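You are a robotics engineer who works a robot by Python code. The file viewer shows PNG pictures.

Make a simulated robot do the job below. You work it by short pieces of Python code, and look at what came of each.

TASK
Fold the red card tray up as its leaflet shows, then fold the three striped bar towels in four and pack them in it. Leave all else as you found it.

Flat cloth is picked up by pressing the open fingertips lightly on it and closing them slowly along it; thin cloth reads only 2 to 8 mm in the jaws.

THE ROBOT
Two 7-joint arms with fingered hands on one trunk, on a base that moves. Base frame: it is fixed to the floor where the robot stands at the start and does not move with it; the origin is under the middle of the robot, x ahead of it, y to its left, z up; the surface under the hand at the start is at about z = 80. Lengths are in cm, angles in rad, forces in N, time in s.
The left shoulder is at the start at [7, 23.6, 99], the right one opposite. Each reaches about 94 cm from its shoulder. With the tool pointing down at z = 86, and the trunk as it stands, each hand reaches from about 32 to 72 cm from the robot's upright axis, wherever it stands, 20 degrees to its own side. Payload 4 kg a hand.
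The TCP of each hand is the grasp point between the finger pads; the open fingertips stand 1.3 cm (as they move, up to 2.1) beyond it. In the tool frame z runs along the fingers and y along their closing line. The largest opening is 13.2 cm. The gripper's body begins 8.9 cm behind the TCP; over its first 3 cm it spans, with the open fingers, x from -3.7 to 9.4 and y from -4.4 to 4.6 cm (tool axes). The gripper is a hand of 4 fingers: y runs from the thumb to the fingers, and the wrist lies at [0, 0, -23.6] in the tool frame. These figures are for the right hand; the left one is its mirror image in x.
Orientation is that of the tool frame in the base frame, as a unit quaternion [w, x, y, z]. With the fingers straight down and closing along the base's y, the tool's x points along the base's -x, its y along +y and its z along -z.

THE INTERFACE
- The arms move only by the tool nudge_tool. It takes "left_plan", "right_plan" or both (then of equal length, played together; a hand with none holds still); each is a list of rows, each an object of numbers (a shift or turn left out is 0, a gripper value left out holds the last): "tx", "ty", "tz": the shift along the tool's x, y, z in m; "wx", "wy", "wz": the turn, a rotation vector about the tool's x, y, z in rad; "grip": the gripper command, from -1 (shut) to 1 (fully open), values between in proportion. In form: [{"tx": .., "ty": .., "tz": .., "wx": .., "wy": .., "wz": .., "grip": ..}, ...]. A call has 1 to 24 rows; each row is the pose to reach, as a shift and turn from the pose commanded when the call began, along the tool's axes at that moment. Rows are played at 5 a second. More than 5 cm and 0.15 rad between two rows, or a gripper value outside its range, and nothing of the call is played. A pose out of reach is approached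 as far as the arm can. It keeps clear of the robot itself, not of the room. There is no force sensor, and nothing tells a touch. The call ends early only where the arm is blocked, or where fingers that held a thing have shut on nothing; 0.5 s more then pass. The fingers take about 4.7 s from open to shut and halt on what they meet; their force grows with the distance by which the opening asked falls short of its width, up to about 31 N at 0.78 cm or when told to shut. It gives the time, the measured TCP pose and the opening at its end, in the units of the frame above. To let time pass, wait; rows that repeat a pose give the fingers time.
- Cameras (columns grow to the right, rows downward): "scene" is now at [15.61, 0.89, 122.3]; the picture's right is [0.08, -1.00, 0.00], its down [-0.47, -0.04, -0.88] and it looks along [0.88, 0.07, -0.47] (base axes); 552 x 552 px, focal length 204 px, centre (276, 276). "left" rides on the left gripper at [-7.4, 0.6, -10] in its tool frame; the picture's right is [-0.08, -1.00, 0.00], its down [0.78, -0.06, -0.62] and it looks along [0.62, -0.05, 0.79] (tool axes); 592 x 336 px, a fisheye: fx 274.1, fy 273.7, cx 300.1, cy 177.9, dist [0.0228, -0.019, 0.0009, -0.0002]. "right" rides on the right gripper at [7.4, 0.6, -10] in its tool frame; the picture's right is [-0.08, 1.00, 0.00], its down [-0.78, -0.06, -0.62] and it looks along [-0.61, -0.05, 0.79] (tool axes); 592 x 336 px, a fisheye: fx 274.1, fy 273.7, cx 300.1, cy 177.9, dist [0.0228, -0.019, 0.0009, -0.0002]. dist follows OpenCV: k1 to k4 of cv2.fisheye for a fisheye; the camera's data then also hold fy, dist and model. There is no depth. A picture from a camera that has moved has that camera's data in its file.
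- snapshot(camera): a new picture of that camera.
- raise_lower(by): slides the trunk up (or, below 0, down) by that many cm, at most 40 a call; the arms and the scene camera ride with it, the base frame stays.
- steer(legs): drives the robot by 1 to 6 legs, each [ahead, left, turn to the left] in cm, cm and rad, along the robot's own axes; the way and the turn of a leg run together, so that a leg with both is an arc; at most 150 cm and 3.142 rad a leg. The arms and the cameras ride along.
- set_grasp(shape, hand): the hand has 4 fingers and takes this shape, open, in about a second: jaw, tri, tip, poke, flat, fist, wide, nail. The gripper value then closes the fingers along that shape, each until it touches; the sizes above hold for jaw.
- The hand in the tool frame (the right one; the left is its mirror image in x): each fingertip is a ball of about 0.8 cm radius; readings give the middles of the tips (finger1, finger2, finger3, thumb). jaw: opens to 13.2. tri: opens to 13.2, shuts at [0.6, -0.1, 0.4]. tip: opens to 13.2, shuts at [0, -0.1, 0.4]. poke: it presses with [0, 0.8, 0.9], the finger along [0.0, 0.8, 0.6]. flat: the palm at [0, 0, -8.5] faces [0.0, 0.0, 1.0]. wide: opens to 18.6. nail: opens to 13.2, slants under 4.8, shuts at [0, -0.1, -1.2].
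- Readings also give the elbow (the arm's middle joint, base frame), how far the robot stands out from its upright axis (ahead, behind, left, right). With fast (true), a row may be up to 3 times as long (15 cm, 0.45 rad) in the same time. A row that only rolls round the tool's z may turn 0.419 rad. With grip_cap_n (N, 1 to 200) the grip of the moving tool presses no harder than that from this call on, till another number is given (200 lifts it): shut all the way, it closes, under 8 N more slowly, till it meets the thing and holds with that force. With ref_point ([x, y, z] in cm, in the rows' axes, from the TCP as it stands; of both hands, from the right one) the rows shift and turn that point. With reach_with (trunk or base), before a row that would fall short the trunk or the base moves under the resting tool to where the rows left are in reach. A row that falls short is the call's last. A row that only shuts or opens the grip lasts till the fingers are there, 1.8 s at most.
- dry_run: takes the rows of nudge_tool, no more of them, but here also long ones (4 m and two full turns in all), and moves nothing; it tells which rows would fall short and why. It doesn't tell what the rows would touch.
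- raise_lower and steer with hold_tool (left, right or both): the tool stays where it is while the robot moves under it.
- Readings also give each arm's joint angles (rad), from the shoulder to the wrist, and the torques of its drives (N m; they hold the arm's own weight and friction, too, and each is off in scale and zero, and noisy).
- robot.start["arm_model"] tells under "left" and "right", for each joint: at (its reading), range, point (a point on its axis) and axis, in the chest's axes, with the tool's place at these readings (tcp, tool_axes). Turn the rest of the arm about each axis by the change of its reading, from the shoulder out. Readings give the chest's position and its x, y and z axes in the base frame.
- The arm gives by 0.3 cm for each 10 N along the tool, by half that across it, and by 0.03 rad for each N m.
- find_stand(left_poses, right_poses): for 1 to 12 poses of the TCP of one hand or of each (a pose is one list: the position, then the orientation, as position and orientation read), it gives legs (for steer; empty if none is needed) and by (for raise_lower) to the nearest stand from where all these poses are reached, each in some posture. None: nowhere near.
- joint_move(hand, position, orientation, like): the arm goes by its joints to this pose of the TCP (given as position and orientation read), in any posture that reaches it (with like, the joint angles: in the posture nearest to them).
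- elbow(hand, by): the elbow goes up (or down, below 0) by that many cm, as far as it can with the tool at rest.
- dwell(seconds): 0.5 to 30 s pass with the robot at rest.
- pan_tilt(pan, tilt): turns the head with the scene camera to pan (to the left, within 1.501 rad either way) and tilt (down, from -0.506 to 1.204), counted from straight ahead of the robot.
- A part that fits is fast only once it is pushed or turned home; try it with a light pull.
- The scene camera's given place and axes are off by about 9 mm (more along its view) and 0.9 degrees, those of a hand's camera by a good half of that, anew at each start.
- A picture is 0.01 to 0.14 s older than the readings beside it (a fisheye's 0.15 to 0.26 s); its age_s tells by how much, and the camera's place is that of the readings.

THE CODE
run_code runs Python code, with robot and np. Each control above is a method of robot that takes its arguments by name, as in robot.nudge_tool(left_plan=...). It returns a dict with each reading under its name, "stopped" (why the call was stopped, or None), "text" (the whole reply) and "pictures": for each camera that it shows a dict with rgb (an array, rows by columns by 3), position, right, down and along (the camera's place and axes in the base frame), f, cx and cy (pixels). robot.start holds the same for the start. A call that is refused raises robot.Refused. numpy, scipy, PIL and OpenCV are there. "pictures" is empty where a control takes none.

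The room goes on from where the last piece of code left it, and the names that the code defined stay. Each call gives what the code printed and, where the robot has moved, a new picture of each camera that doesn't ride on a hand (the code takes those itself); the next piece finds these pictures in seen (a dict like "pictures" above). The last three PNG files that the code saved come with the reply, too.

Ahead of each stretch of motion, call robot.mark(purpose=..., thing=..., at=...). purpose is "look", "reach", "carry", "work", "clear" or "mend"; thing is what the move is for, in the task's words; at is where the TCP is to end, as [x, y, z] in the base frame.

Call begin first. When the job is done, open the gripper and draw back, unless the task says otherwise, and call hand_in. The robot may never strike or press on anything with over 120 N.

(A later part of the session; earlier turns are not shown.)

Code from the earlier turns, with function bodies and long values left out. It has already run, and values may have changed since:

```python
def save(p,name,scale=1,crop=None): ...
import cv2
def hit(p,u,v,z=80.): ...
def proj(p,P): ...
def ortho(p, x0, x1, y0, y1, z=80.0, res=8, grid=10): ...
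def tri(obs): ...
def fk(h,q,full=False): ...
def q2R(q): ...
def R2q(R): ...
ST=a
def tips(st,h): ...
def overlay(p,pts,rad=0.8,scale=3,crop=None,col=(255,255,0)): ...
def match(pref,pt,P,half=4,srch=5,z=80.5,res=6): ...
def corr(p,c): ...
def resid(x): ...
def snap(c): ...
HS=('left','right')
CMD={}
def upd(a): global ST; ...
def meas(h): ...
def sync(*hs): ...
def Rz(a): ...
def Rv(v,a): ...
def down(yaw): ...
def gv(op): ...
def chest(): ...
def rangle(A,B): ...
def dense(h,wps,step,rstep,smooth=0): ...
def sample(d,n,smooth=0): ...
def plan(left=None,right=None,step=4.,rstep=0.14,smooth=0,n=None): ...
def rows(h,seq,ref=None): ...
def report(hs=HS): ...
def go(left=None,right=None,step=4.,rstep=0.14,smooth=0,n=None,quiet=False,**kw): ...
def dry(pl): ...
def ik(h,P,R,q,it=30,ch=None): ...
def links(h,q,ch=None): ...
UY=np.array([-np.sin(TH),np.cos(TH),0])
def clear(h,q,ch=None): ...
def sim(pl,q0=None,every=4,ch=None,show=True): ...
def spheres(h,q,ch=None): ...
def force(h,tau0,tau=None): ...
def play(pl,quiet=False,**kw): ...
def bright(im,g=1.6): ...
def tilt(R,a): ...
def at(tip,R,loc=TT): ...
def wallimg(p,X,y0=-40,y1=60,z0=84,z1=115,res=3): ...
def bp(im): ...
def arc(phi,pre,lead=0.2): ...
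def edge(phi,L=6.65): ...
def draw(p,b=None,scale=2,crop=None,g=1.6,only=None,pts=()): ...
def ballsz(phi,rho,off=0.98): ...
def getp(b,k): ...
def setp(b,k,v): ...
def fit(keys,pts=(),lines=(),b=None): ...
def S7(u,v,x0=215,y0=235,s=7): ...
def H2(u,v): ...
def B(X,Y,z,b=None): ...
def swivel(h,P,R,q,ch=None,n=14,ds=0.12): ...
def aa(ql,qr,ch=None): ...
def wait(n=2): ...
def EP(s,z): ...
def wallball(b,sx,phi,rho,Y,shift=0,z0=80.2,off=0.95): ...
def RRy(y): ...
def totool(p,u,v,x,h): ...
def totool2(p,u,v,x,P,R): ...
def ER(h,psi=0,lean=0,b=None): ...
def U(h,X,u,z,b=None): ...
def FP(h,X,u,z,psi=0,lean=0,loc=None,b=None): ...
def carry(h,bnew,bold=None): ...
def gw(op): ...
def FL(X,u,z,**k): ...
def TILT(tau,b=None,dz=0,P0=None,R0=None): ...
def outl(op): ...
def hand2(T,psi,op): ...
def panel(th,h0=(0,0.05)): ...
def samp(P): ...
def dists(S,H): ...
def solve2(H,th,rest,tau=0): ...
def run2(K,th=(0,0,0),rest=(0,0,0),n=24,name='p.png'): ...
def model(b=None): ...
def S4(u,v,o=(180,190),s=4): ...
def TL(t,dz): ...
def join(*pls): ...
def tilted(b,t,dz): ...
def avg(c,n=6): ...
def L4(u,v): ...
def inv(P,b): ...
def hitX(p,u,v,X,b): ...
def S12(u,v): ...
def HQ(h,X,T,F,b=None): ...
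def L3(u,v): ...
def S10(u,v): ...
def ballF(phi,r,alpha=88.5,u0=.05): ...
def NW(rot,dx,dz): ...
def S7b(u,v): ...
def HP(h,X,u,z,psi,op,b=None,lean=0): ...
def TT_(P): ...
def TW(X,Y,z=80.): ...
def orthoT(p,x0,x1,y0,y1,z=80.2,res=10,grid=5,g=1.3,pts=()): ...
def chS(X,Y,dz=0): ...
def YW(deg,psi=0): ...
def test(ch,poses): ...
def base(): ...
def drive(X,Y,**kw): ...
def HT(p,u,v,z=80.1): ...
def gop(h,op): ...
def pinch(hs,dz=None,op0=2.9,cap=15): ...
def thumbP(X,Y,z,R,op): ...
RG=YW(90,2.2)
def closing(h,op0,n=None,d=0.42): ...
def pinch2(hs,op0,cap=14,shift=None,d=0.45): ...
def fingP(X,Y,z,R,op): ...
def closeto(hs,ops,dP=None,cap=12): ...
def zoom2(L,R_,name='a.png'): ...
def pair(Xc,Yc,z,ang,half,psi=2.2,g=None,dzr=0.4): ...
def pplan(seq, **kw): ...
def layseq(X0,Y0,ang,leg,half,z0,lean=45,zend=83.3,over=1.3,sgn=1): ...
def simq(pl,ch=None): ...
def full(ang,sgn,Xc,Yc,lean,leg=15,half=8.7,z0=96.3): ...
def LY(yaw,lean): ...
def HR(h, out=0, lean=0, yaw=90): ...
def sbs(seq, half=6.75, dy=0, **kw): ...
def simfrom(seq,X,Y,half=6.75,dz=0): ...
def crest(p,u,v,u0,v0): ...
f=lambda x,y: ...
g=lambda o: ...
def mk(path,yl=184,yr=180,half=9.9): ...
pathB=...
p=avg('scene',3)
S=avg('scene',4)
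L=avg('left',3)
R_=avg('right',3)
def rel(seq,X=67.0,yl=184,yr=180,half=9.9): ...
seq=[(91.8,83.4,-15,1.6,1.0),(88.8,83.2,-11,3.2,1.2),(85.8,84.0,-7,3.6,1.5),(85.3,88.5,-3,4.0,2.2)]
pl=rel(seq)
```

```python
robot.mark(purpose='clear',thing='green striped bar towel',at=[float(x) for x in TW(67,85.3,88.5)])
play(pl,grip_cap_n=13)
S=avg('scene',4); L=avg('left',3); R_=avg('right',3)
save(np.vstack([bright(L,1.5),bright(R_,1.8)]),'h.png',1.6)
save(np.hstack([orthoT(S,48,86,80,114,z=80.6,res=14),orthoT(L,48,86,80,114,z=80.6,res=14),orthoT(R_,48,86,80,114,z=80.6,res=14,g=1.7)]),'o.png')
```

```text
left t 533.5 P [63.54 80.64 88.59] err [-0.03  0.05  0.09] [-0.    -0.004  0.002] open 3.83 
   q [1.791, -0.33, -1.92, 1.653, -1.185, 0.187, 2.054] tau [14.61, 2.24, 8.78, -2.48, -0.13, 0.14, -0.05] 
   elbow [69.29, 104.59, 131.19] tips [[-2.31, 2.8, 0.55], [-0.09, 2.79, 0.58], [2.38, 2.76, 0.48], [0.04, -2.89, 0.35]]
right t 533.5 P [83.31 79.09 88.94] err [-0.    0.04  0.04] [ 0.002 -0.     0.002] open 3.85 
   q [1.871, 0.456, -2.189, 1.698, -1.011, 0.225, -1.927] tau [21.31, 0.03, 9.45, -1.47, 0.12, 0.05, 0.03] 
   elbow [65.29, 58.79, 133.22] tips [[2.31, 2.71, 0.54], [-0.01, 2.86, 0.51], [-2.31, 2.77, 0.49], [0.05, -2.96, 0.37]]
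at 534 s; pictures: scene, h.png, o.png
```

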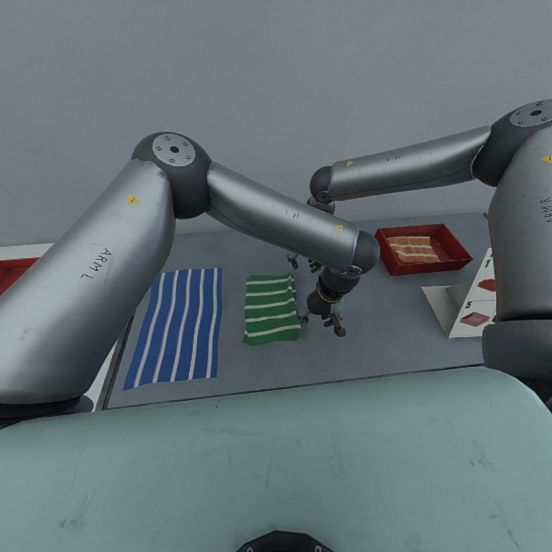

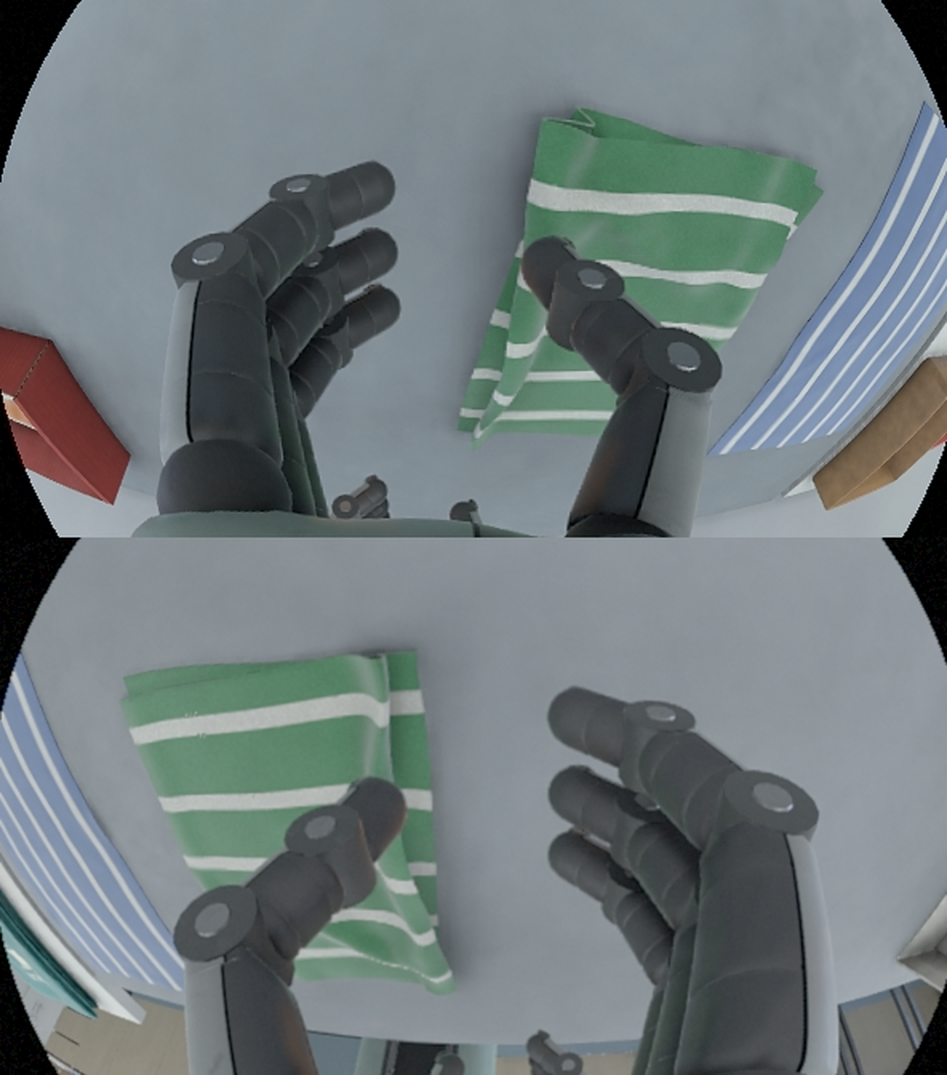

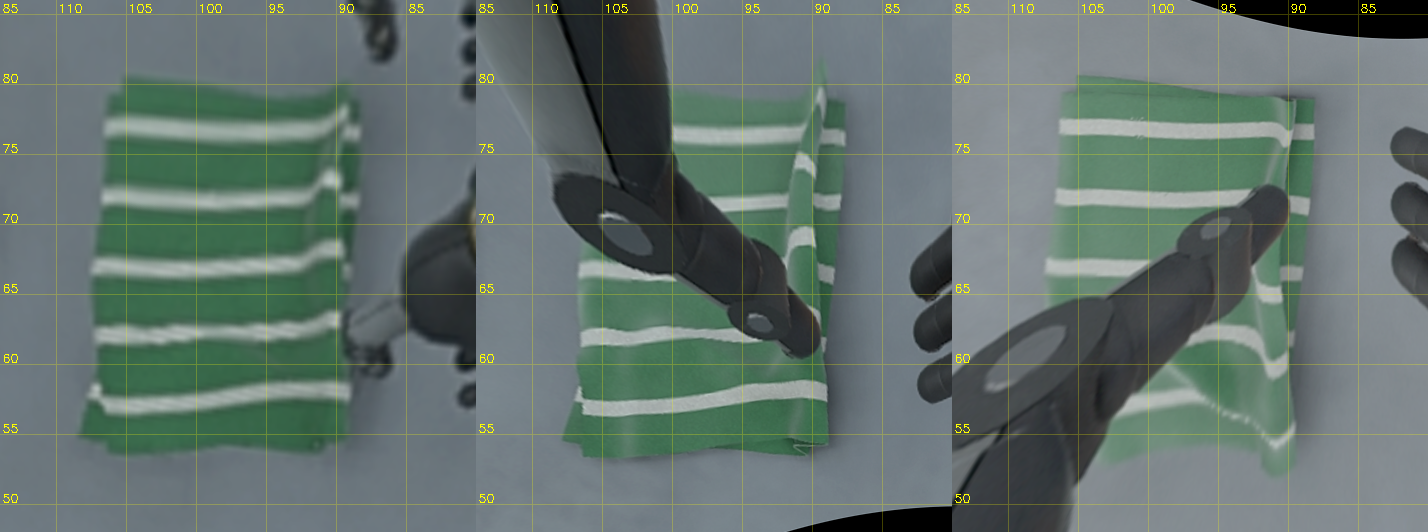

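```python
seq=[(66.9,88.5,89.0,75,9.6,2.2,4.8,3.5),(66.6,94.5,88.0,35,8.4,2.2,6.4,3.5),(66.3,98.05,85.8,4,7.2,2.2,7.5,3.0),(66.3,98.05,84.2,0,7.15,2.2,7.5,1.5)]
pl=pplan(seq,smooth=1)
r=simq(pl); print(len(pl['left']), r[:4], r[4]); dry(pl)
```

```text
13 (np.float64(2.8583749348677534e-05), np.float64(4.520437117150658), array([24.44758976, 22.37987685, 11.38692177]), np.float64(0.16088329697216971)) {'left': array([ 1.90882612,  0.1292325 , -2.33784637,  1.89368936, -0.78866667,  0.1519713 ,  0.11427683]), 'right': array([ 1.64341864,  0.41113212, -1.97209759,  1.90457851, -1.2023456 , -0.01831309, -0.1095503 ])}
every row is in reach
left fingertips at the last pose, as now bent (base frame): [[71.7, 102.3, 83.8], [71.5, 100.0, 83.7], [71.3, 97.7, 83.8], [77.2, 99.6, 83.7]]
right fingertips at the last pose, as now bent (base frame): [[70.3, 83.4, 84.1], [70.4, 85.7, 84.2], [70.6, 88.0, 84.2], [76.1, 85.3, 84.1]]
at 534 s; pictures: scene
```

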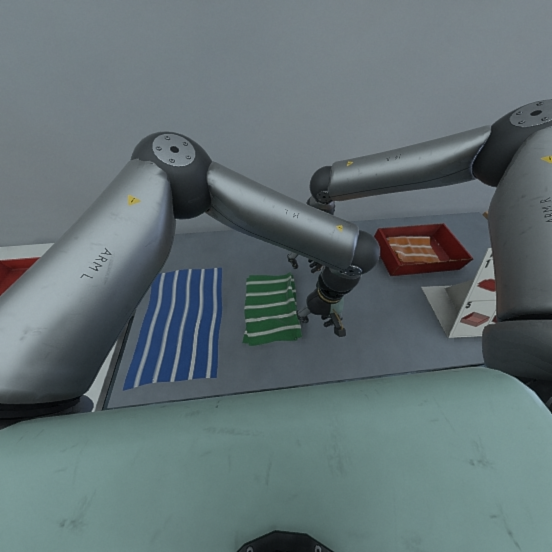

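```python
robot.mark(purpose='reach',thing='green striped bar towel',at=[float(x) for x in TW(66.3,98.05,81.2)])
play(pl)
S=avg('scene',4); L=avg('left',3); R_=avg('right',3)
save(np.vstack([bright(L,1.5),bright(R_,1.8)]),'h.png',1.6)
pts=[tuple(TT_(p)) for h in HS for p in tips(ST,h)]
print(np.round(pts,1))
save(np.hstack([orthoT(S,48,86,80,114,z=80.6,res=14,pts=pts),orthoT(L,48,86,80,114,z=80.6,res=14,pts=pts),orthoT(R_,48,86,80,114,z=80.6,res=14,g=1.7,pts=pts)]),'o.png')
```

```text
left t 536.6 P [74.33 99.84 84.19] err [ 0.03  0.13 -0.01] [-0.003  0.003  0.   ] open 7.4 
   q [1.866, 0.173, -2.274, 1.899, -0.864, 0.12, 0.089] tau [17.55, 1.35, 7.68, -1.42, -0.02, 0.0, -0.02] 
   elbow [73.1, 122.0, 133.5] tips [[-2.29, 4.54, 0.46], [0.01, 4.46, 0.65], [2.28, 4.57, 0.47], [-0.1, -4.56, 0.44]]
right t 536.6 P [73.2  85.55 84.62] err [0.02 0.09 0.02] [-0.001  0.001  0.   ] open 7.5 
   q [1.642, 0.414, -1.969, 1.915, -1.206, -0.023, -0.103] tau [19.38, 1.42, 10.01, 1.2, 0.13, -0.04, -0.02] 
   elbow [67.01, 60.3, 126.61] tips [[2.28, 4.52, 0.63], [0.05, 4.56, 0.45], [-2.3, 4.52, 0.52], [0.01, -4.68, 0.53]]
[[ 61.8 107.6]
 [ 61.8 105.3]
 [ 61.7 103. ]
 [ 70.9 105.4]
 [ 61.8  88.7]
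 [ 61.7  90.9]
 [ 61.8  93.3]
 [ 71.   91. ]]
at 537 s; pictures: scene, h.png, o.png
```

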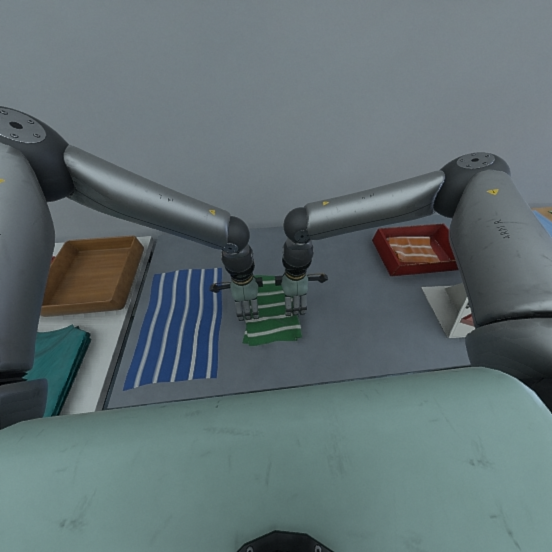

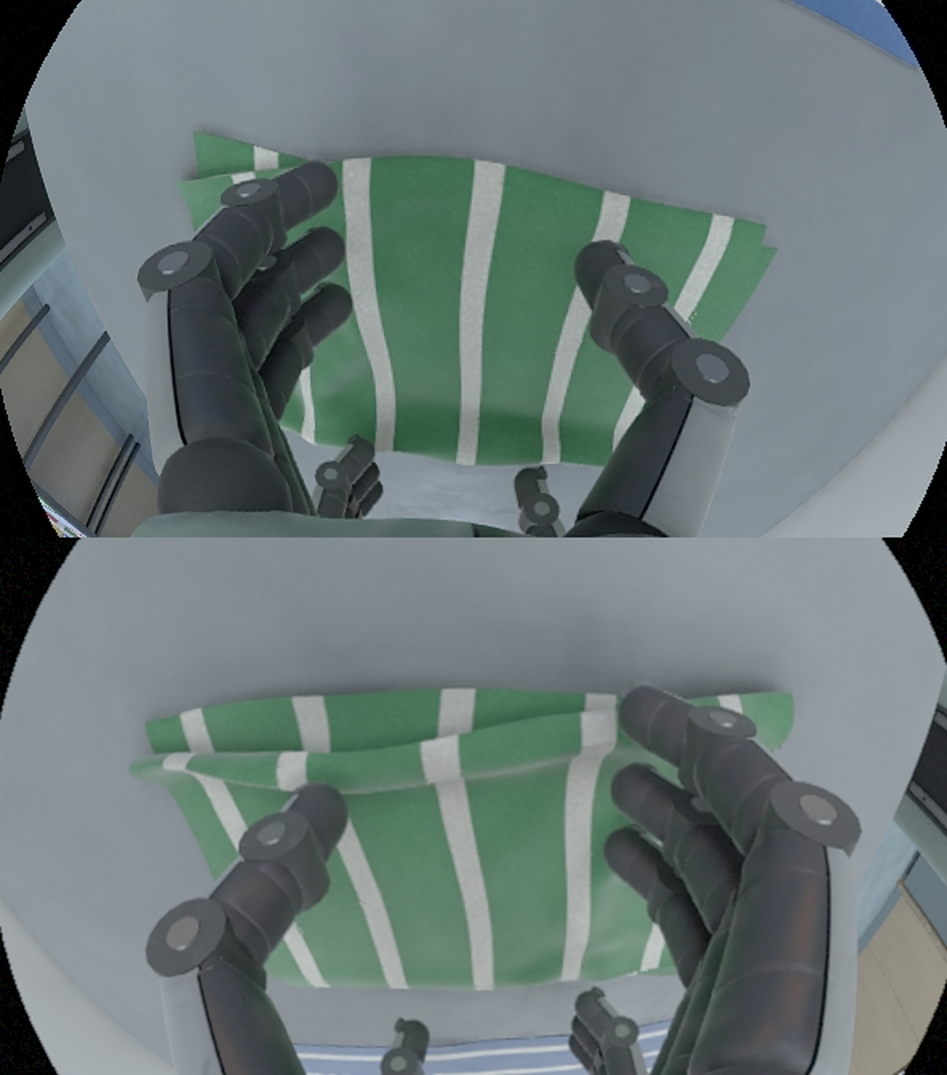

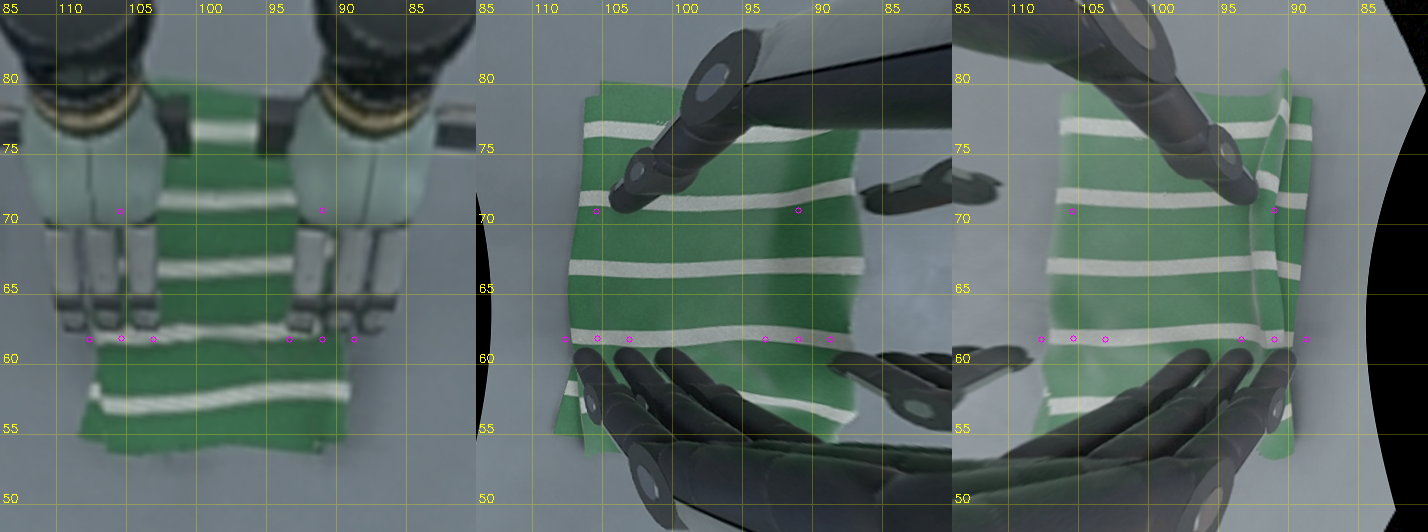

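```python
robot.mark(purpose='reach',thing='green striped bar towel',at=[float(x) for x in TW(66.3,98.0,81.2)])
go(left=[(TW(66.3,104.85,82.2),RG,gop('left',7.5),1.2),(TW(66.3,104.75,81.0),RG,gop('left',7.5),0.6)],
   right=[(TW(66.3,91.3,82.65),RG,gop('right',7.5),1.2),(TW(66.3,91.15,81.45),RG,gop('right',7.5),0.6)],grip_cap_n=13)
closeto(HS,np.arange(7.0,2.9,-0.5),cap=13)
L=avg('left',3); R_=avg('right',3)
save(np.vstack([bright(L,1.5),bright(R_,1.8)]),'h.png',1.6)
```

```text
left t 537.8 P [74.31 99.4  81.34] err [0.05 0.13 0.34] [-0.005 -0.013  0.006] open 7.34 
   q [1.766, 0.171, -2.248, 1.843, -0.897, 0.049, 0.056] tau [15.68, 0.1, 5.51, -1.33, 0.48, 0.07, -0.06] 
   elbow [73.78, 121.81, 130.2] tips [[-2.29, 4.54, 0.46], [0.01, 4.46, 0.65], [2.28, 4.57, 0.47], [0.0, -4.59, 0.31]]
right t 537.8 P [73.16 85.88 81.8 ] err [-0.04  0.17  0.35] [-0.    -0.009  0.004] open 7.48 
   q [1.59, 0.393, -1.997, 1.871, -1.168, -0.075, -0.131] tau [17.31, 1.71, 7.45, 1.19, -0.09, 0.08, 0.08] 
   elbow [67.31, 60.91, 124.71] tips [[2.3, 4.63, 0.52], [0.05, 4.56, 0.45], [-2.3, 4.52, 0.52], [0.0, -4.77, 0.28]]
left t 541.5 P [74.34 99.33 81.2 ] err [0.08 0.06 0.2 ] [-0.006 -0.003  0.003] open 2.62 
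   q [1.765, 0.169, -2.248, 1.834, -0.895, 0.061, 0.049] tau [16.44, 0.56, 6.08, -1.03, -0.02, 0.24, 0.0] 
   elbow [73.79, 121.8, 130.11] tips [[-2.26, 2.07, 0.42], [0.0, 2.1, 0.38], [2.33, 2.07, 0.38], [0.05, -1.69, 0.08]]
right t 541.5 P [73.14 85.83 81.8 ] err [-0.06  0.12  0.35] [-0.    -0.003  0.006] open 2.9 
   q [1.59, 0.393, -1.995, 1.871, -1.169, -0.07, -0.131] tau [17.16, 1.82, 7.24, 0.36, 0.12, -0.45, 0.08] 
   elbow [67.31, 60.91, 124.71] tips [[2.35, 2.25, 0.5], [-0.04, 2.24, 0.51], [-2.31, 2.31, 0.47], [-0.04, -2.28, 0.25]]
at 542 s; pictures: scene, h.png
```

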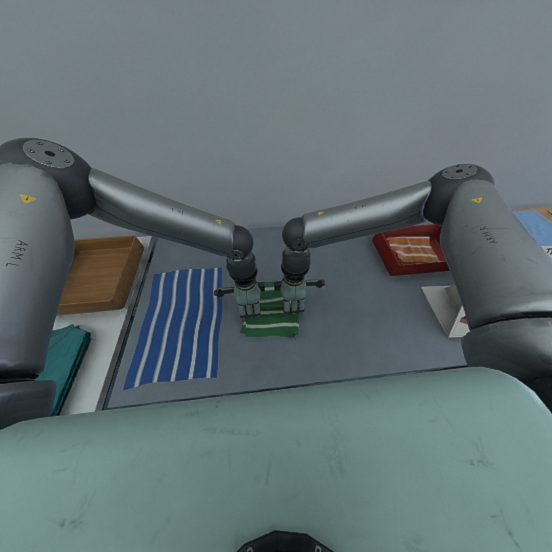

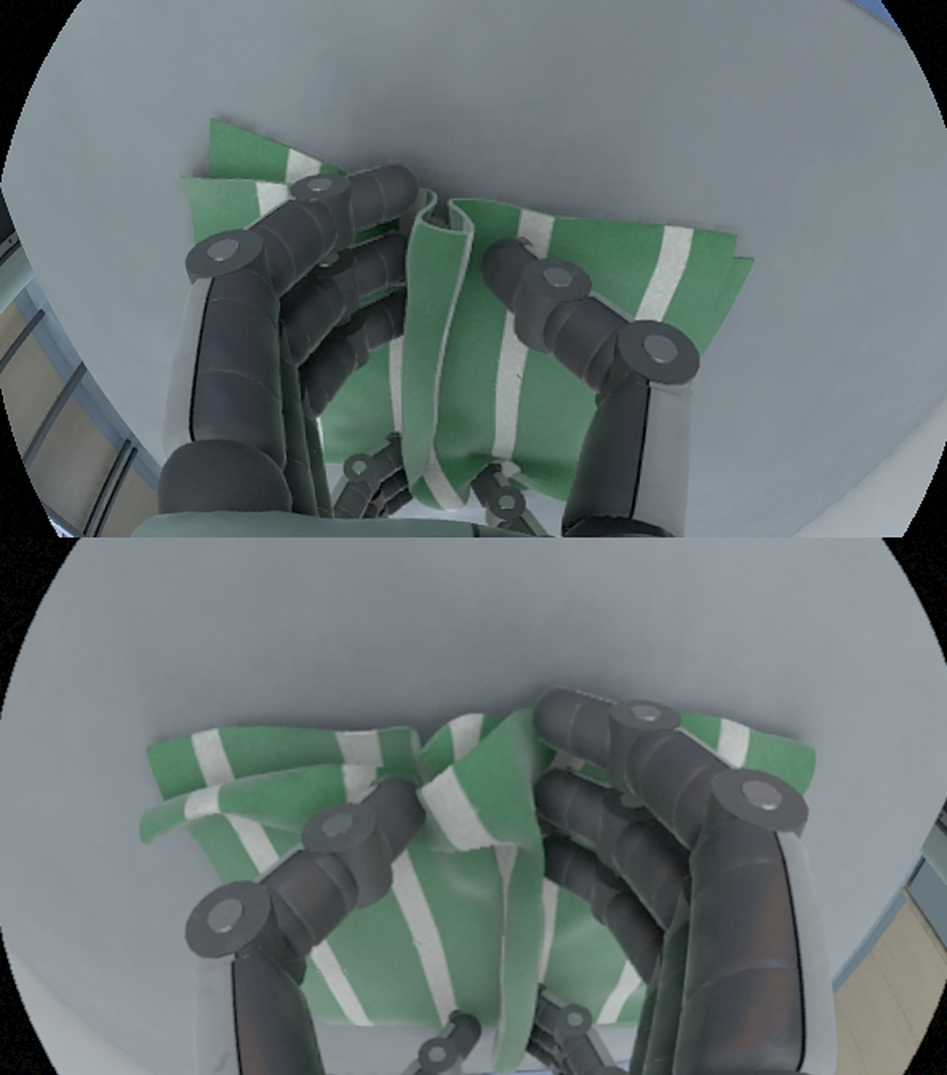

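```python
zoom2(L,R_)
save(np.hstack([orthoT(L,48,86,95,114,z=80.3,res=20),orthoT(R_,48,86,82,101,z=80.3,res=20,g=1.7)]),'o.png')
```

```text
at 542 s; pictures: a.png, o.png
```

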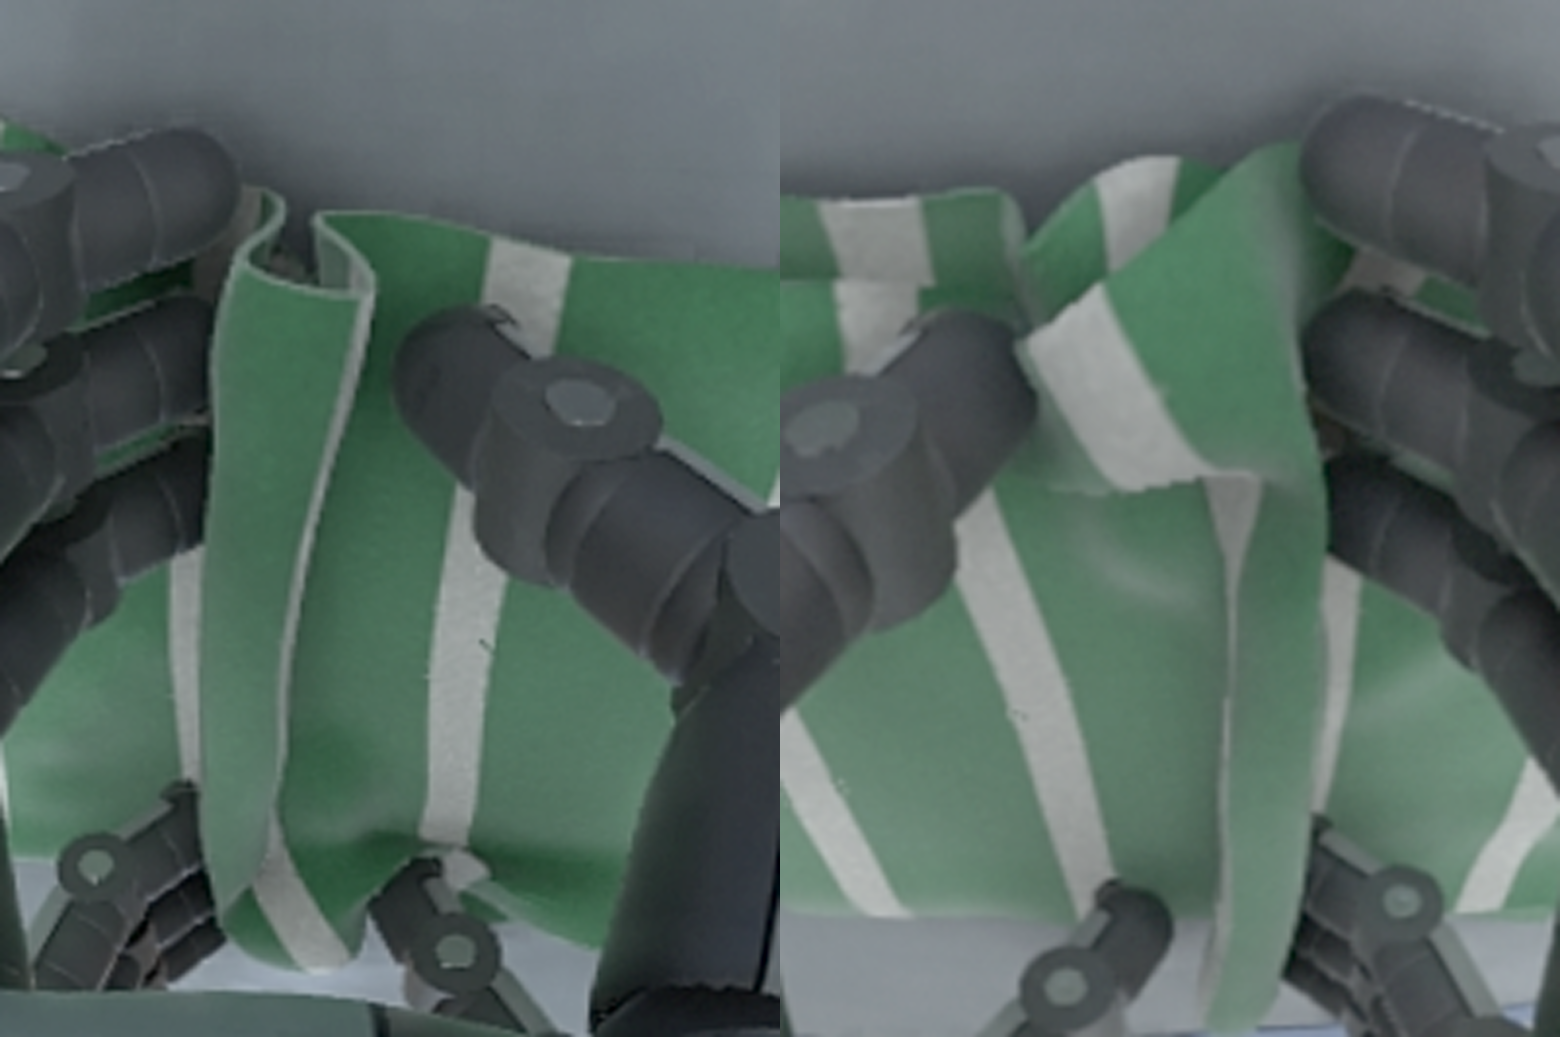

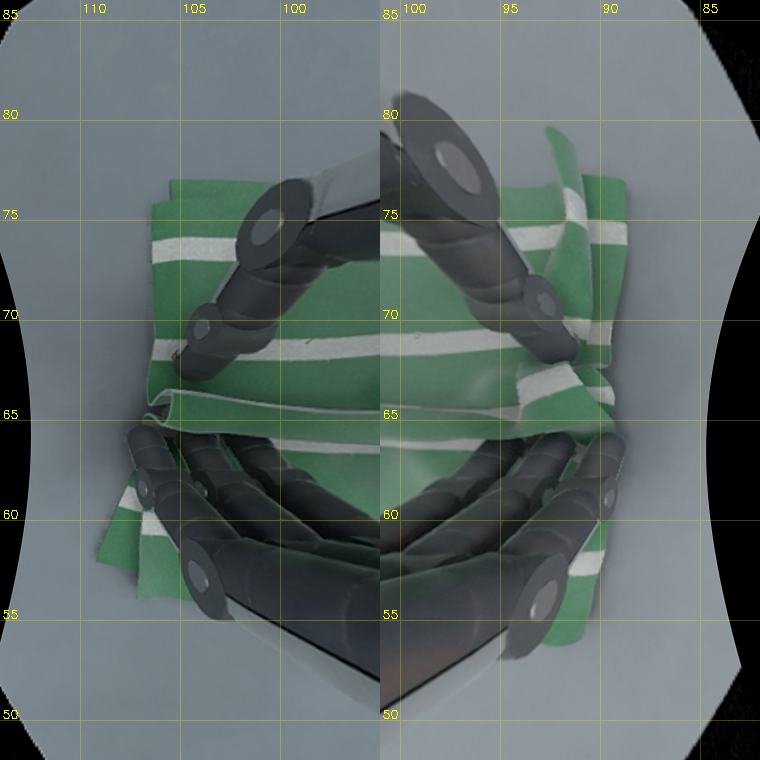

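```python
dP={'left':-0.3*UY+[0,0,0.2],'right':0.3*UY+[0,0,0.25]}
closeto(HS,[2.4,1.8,1.2,0.6,0,0],dP=dP,cap=13)
L=avg('left',3); R_=avg('right',3); zoom2(L,R_)
seq=[(66.6,98.1,84,1,0,None,1.2),(69,98.6,92,3,0,None,2.4),(73.5,99.3,99,5,0,None,2.8),(75,99.5,100.5,5,0,None,2.0)]
pl=sbs(seq,half=6.7,smooth=1)
r=simq(pl); print(len(pl['left']), r[:4], r[4]); print(TT_(CMD['left'][0]),TT_(CMD['right'][0]))
```

```text
left t 544.5 P [74.28 99.1  81.25] err [0.04 0.13 0.05] [-0.004  0.001  0.003] open 0.71 
   q [1.765, 0.164, -2.244, 1.833, -0.901, 0.068, 0.052] tau [17.49, 0.28, 7.33, -1.66, 0.06, 0.06, -0.06] 
   elbow [73.8, 121.59, 130.11] tips [[-2.21, 0.63, 0.32], [0.03, 1.37, 0.5], [2.26, 0.8, 0.25], [-0.05, -0.57, -0.01]]
right t 544.5 P [73.24 86.12 81.78] err [0.02 0.11 0.08] [0.    0.003 0.006] open 0.74 
   q [1.59, 0.386, -1.991, 1.862, -1.173, -0.063, -0.129] tau [19.36, 1.39, 9.14, 0.98, -0.03, -0.09, 0.08] 
   elbow [67.4, 61.2, 124.7] tips [[2.32, 0.68, 0.42], [-0.02, 1.26, 0.53], [-2.31, 0.71, 0.28], [0.01, -0.65, 0.03]]
10 (np.float64(6.71559433354975e-06), np.float64(3.7560634316789825), array([24.00151497, 29.0360522 ,  9.56554868]), np.float64(0.1353417911421595)) {'left': array([ 2.10779008,  0.31734537, -2.12674575,  1.76380899, -1.01302865,  0.44102832, -0.1187155 ]), 'right': array([ 1.8979773 ,  0.41397753, -1.81585077,  1.71767441, -1.33073821,  0.30301052, -0.26564603])}
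[ 66.3  104.45] [66.3  91.45]
at 545 s; pictures: scene, a.png
```

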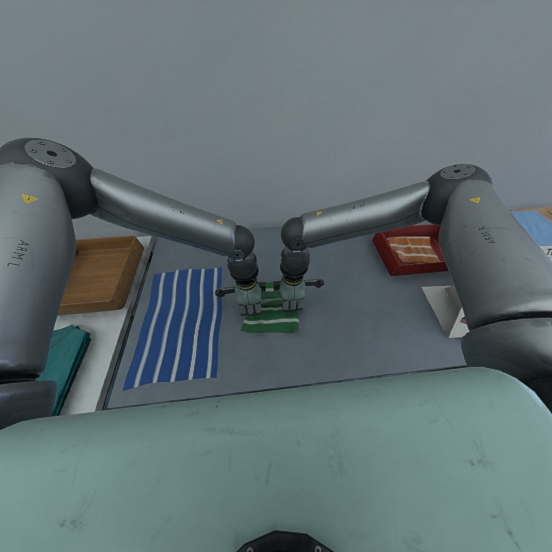

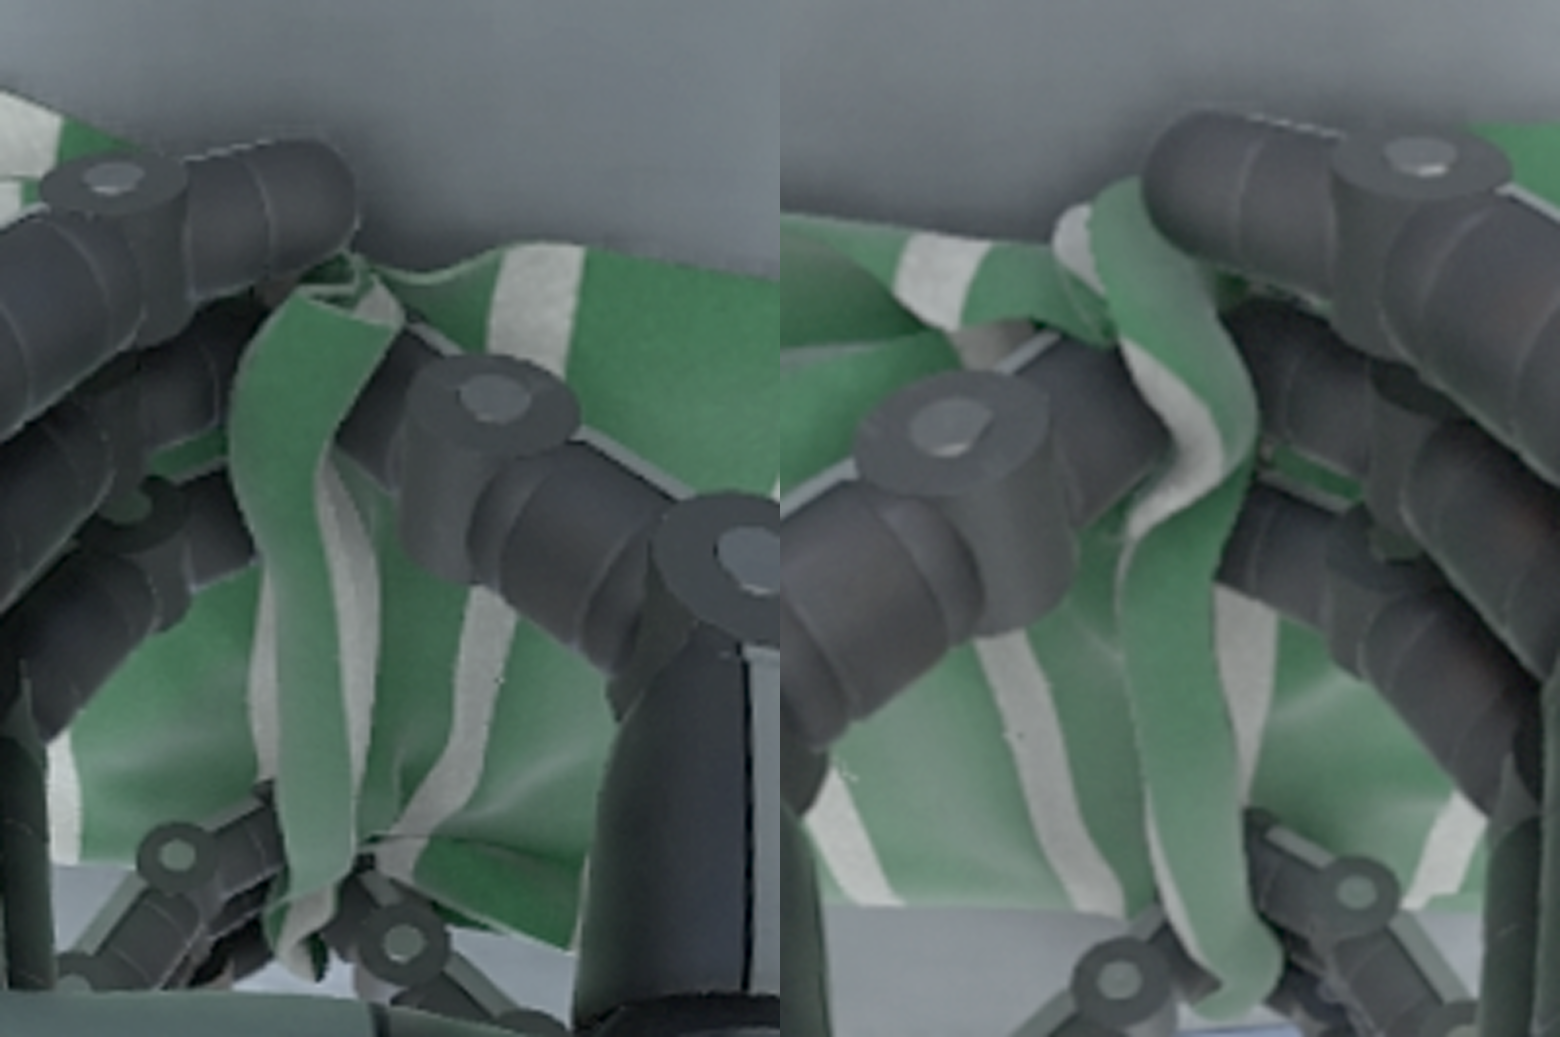

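```python
seq=[(66.3,97.95,84,1,0,None,1.2),(66.6,98.1,92,3,0,None,2.2),(70.5,98.8,98.5,5,0,None,2.6),(75,99.5,100.5,5,0,None,2.0)]
pl=sbs(seq,half=6.6,smooth=1)
r=simq(pl); print(len(pl['left']), r[:4])
robot.mark(purpose='work',thing='green striped bar towel',at=[float(x) for x in TW(75,99.5,100.5)])
play(pl,grip_cap_n=13)
S=avg('scene',4); L=avg('left',3); R_=avg('right',3)
save(np.vstack([bright(L,1.5),bright(R_,1.8)]),'h.png',1.6)
save(bright(S,1.4),'s.png',5,crop=(190,190,350,350))
```

```text
12 (np.float64(4.105891543445708e-06), np.float64(3.6647643053420653), array([23.9630243 , 29.03603999,  9.53154918]), np.float64(0.13750277916530917))
left t 548.2 P [ 83.03 100.06 100.48] err [-0.01  0.13 -0.02] [-0.     0.002 -0.001] open 0.46 
   q [2.105, 0.326, -2.114, 1.777, -1.023, 0.431, -0.115] tau [18.71, 0.59, 8.68, -3.42, 0.05, 0.03, -0.05] 
   elbow [69.69, 127.3, 141.2] tips [[-2.29, 0.44, 0.27], [0.03, 1.37, 0.5], [2.34, 0.57, 0.26], [-0.04, -0.42, 0.07]]
right t 548.2 P [ 82.05  86.81 100.83] err [ 0.04  0.04 -0.07] [ 0.002 -0.004  0.003] open 0.52 
   q [1.995, 0.396, -1.944, 1.759, -1.206, 0.358, -0.215] tau [20.55, 1.93, 10.21, -1.81, 0.05, -0.1, 0.06] 
   elbow [64.79, 61.0, 138.0] tips [[2.26, 0.57, 0.32], [-0.02, 1.26, 0.53], [-2.26, 0.5, 0.31], [-0.02, -0.61, 0.06]]
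at 549 s; pictures: scene, h.png, s.png
```

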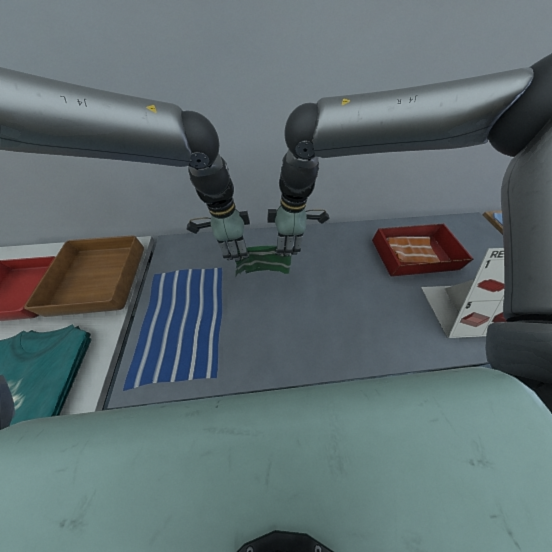

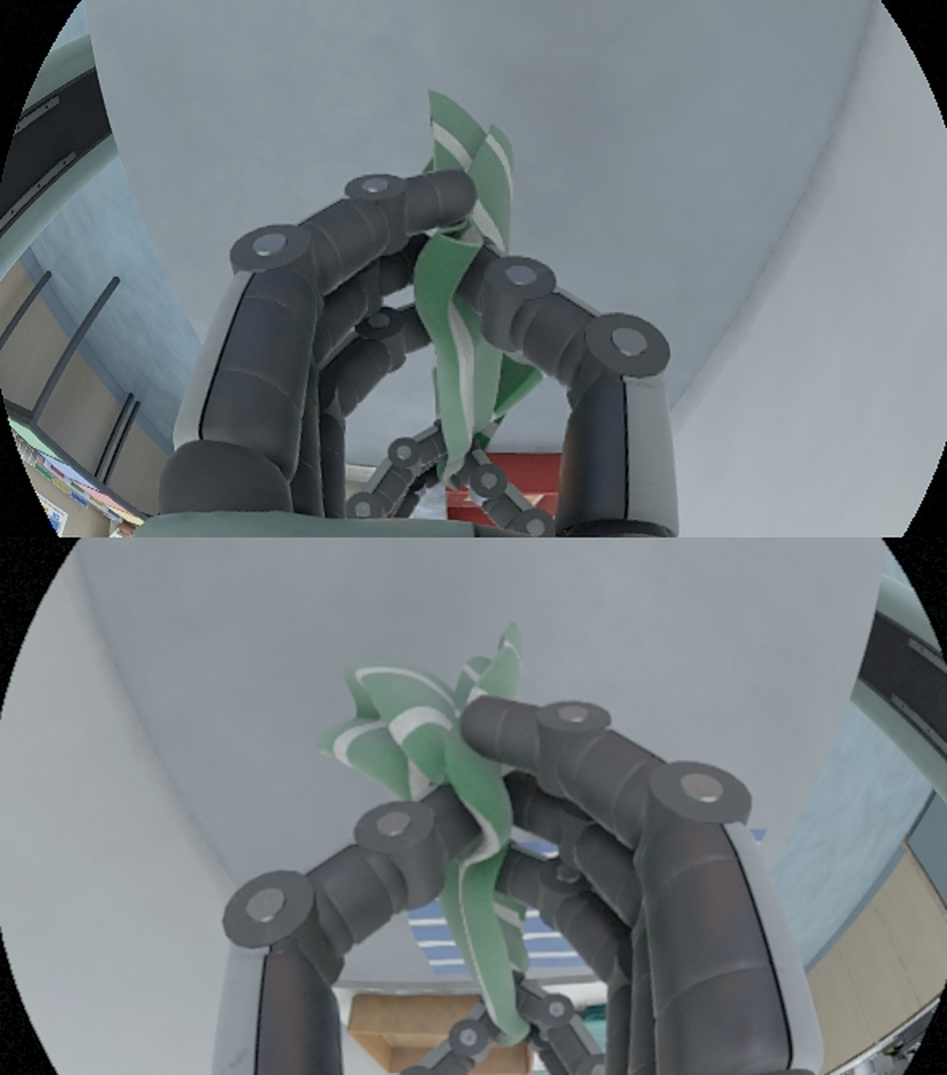

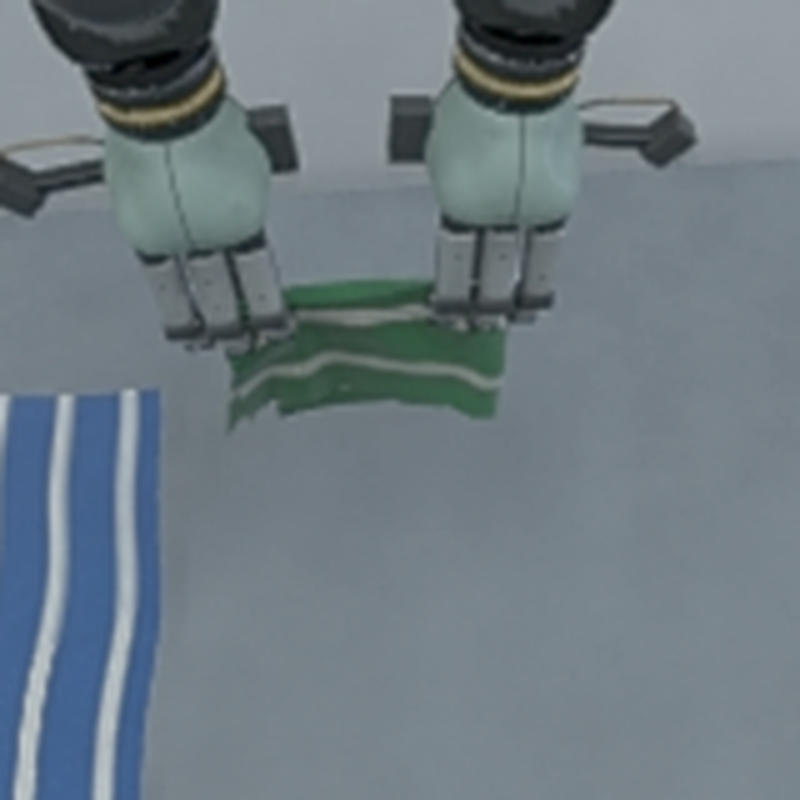

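```python
robot.mark(purpose='carry',thing='green striped bar towel',at=[float(x) for x in TW(78.3,36,100.5)])
a=drive(26,37)
print([ (TT_(CMD[h][0]).round(2),CMD[h][0][2].round(2),ST[h+'_opening']) for h in HS])
S=avg('scene',4); L=avg('left',3); R_=avg('right',3)
save(np.vstack([bright(L,1.5),bright(R_,1.8)]),'h.png',1.6)
save(bright(S,1.4),'s.png',5,crop=(190,190,350,350))
save(np.hstack([orthoT(L,68,98,18,54,z=81.5,res=16),orthoT(R_,68,98,18,54,z=81.5,res=16,g=1.7)]),'o.png')
```

```text
leg [  3.91 -63.51   0.  ] None [25.71 37.09 -0.08] t 552.2 chest z 125.38
[(array([78.38, 42.91]), np.float64(100.46), 0.46), (array([78.41, 29.65]), np.float64(100.94), 0.52)]
at 553 s; pictures: scene, h.png, s.png, o.png
```

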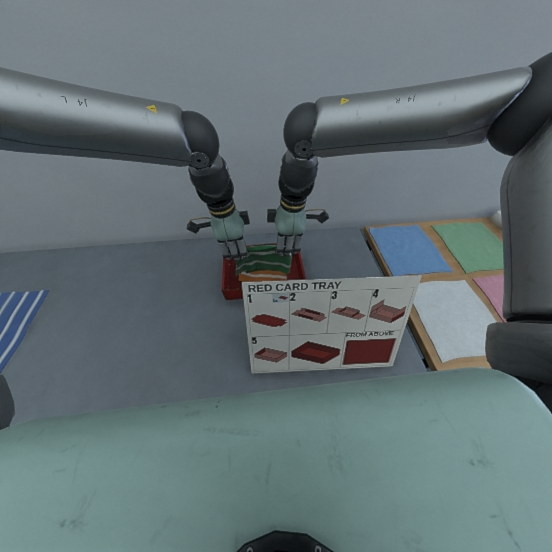

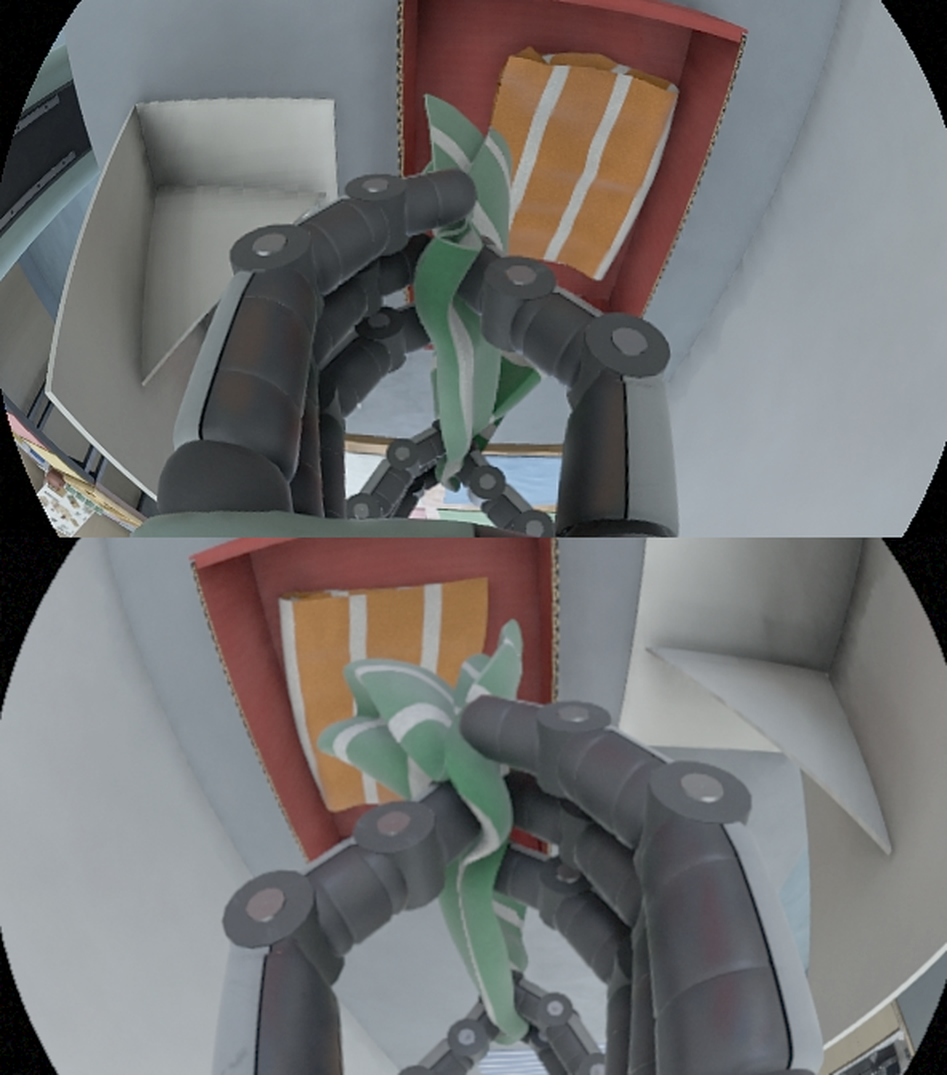

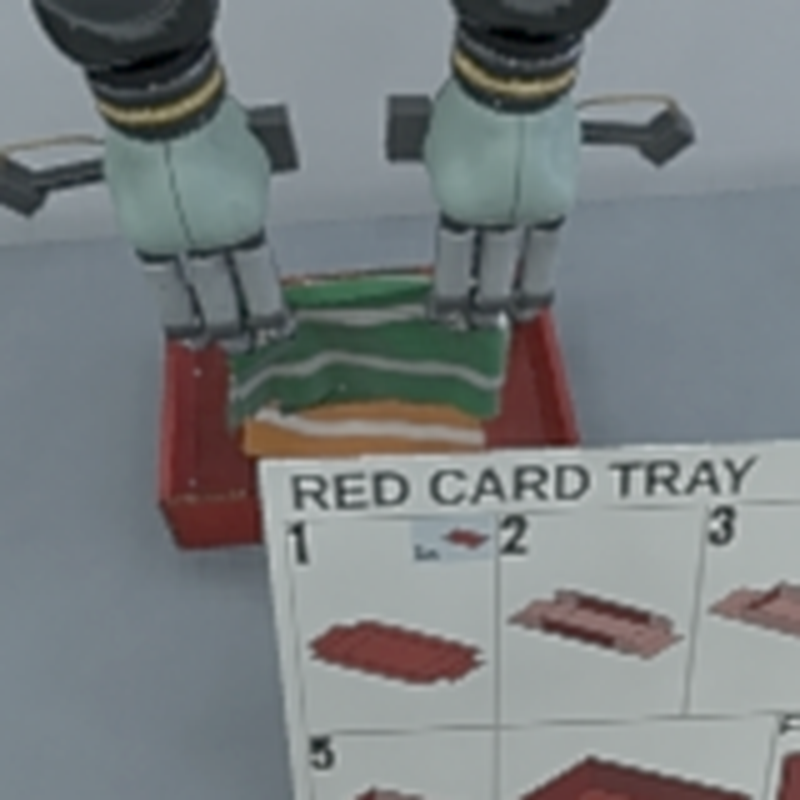

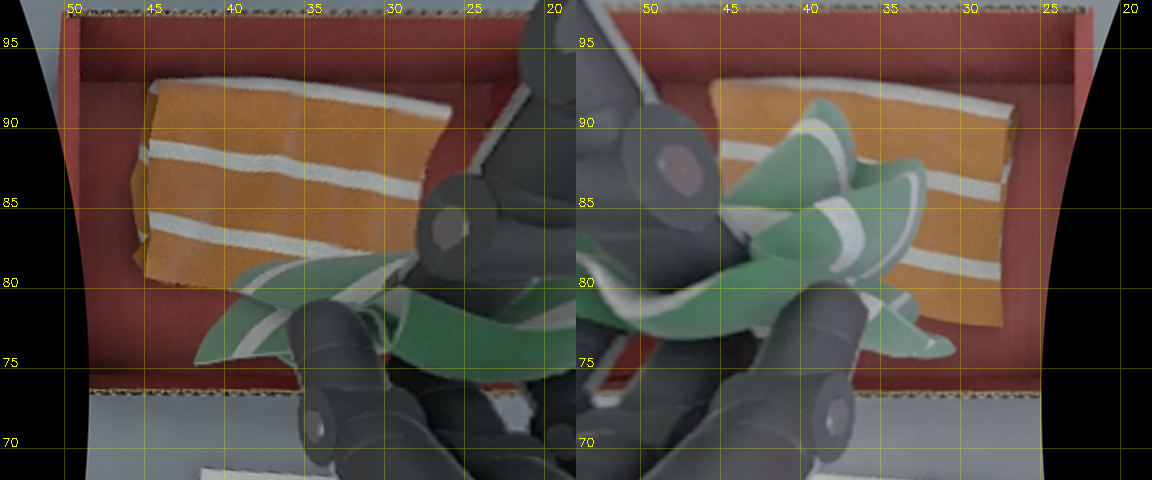

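```python
def gridimg(p,box,k,g=1.5,st=10):
    x0,y0,x1,y1=box; im=cv2.resize(bright(p,g)[y0:y1,x0:x1],None,fx=k,fy=k,interpolation=cv2.INTER_CUBIC); ov=im.copy()
    for x in range(int(np.ceil(x0/st)*st),x1,st): cv2.line(ov,(int((x-x0+.5)*k),0),(int((x-x0+.5)*k),im.shape[0]),(255,255,0),1)
    for y in range(int(np.ceil(y0/st)*st),y1,st): cv2.line(ov,(0,int((y-y0+.5)*k)),(im.shape[1],int((y-y0+.5)*k)),(255,255,0),1)
    im=cv2.addWeighted(ov,.2,im,.8,0)
    for x in range(int(np.ceil(x0/(2*st))*2*st),x1,2*st): cv2.putText(im,str(x),(int((x-x0+.5)*k)+2,12),0,.4,(255,255,0),1)
    for y in range(int(np.ceil(y0/(2*st))*2*st),y1,2*st): cv2.putText(im,str(y),(2,int((y-y0+.5)*k)-2),0,.4,(255,255,0),1)
    return im
save(np.hstack([gridimg(L,(240,40,370,300),4),gridimg(R_,(185,40,345,300),4,1.8)]),'a.png')
def T3(P): return np.r_[TT_(P),P[2]].round(1)
P,e=tri([(L,338,234.4),(R_,200,132.7)]); print('lobeA',T3(P),e)
P,e=tri([(L,268,57),(S,190+230/5,190+430/5)]); print('near-left corner',T3(P),e)
P,e=tri([(R_,320.6,52.8),(S,190+495/5,190+416/5)]); print('near-right corner',T3(P),e)
```

```text
lobeA [83.9 30.3 95.9] [[5.1, 2.2], [8.3, -2.3]]
near-left corner [76.5 45.1 91.3] [[0.6, 1.0], [-0.2, 0.2]]
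near-right corner [76.5 27.8 90.2] [[0.6, -1.1], [-0.2, -0.1]]
at 553 s; pictures: a.png
```

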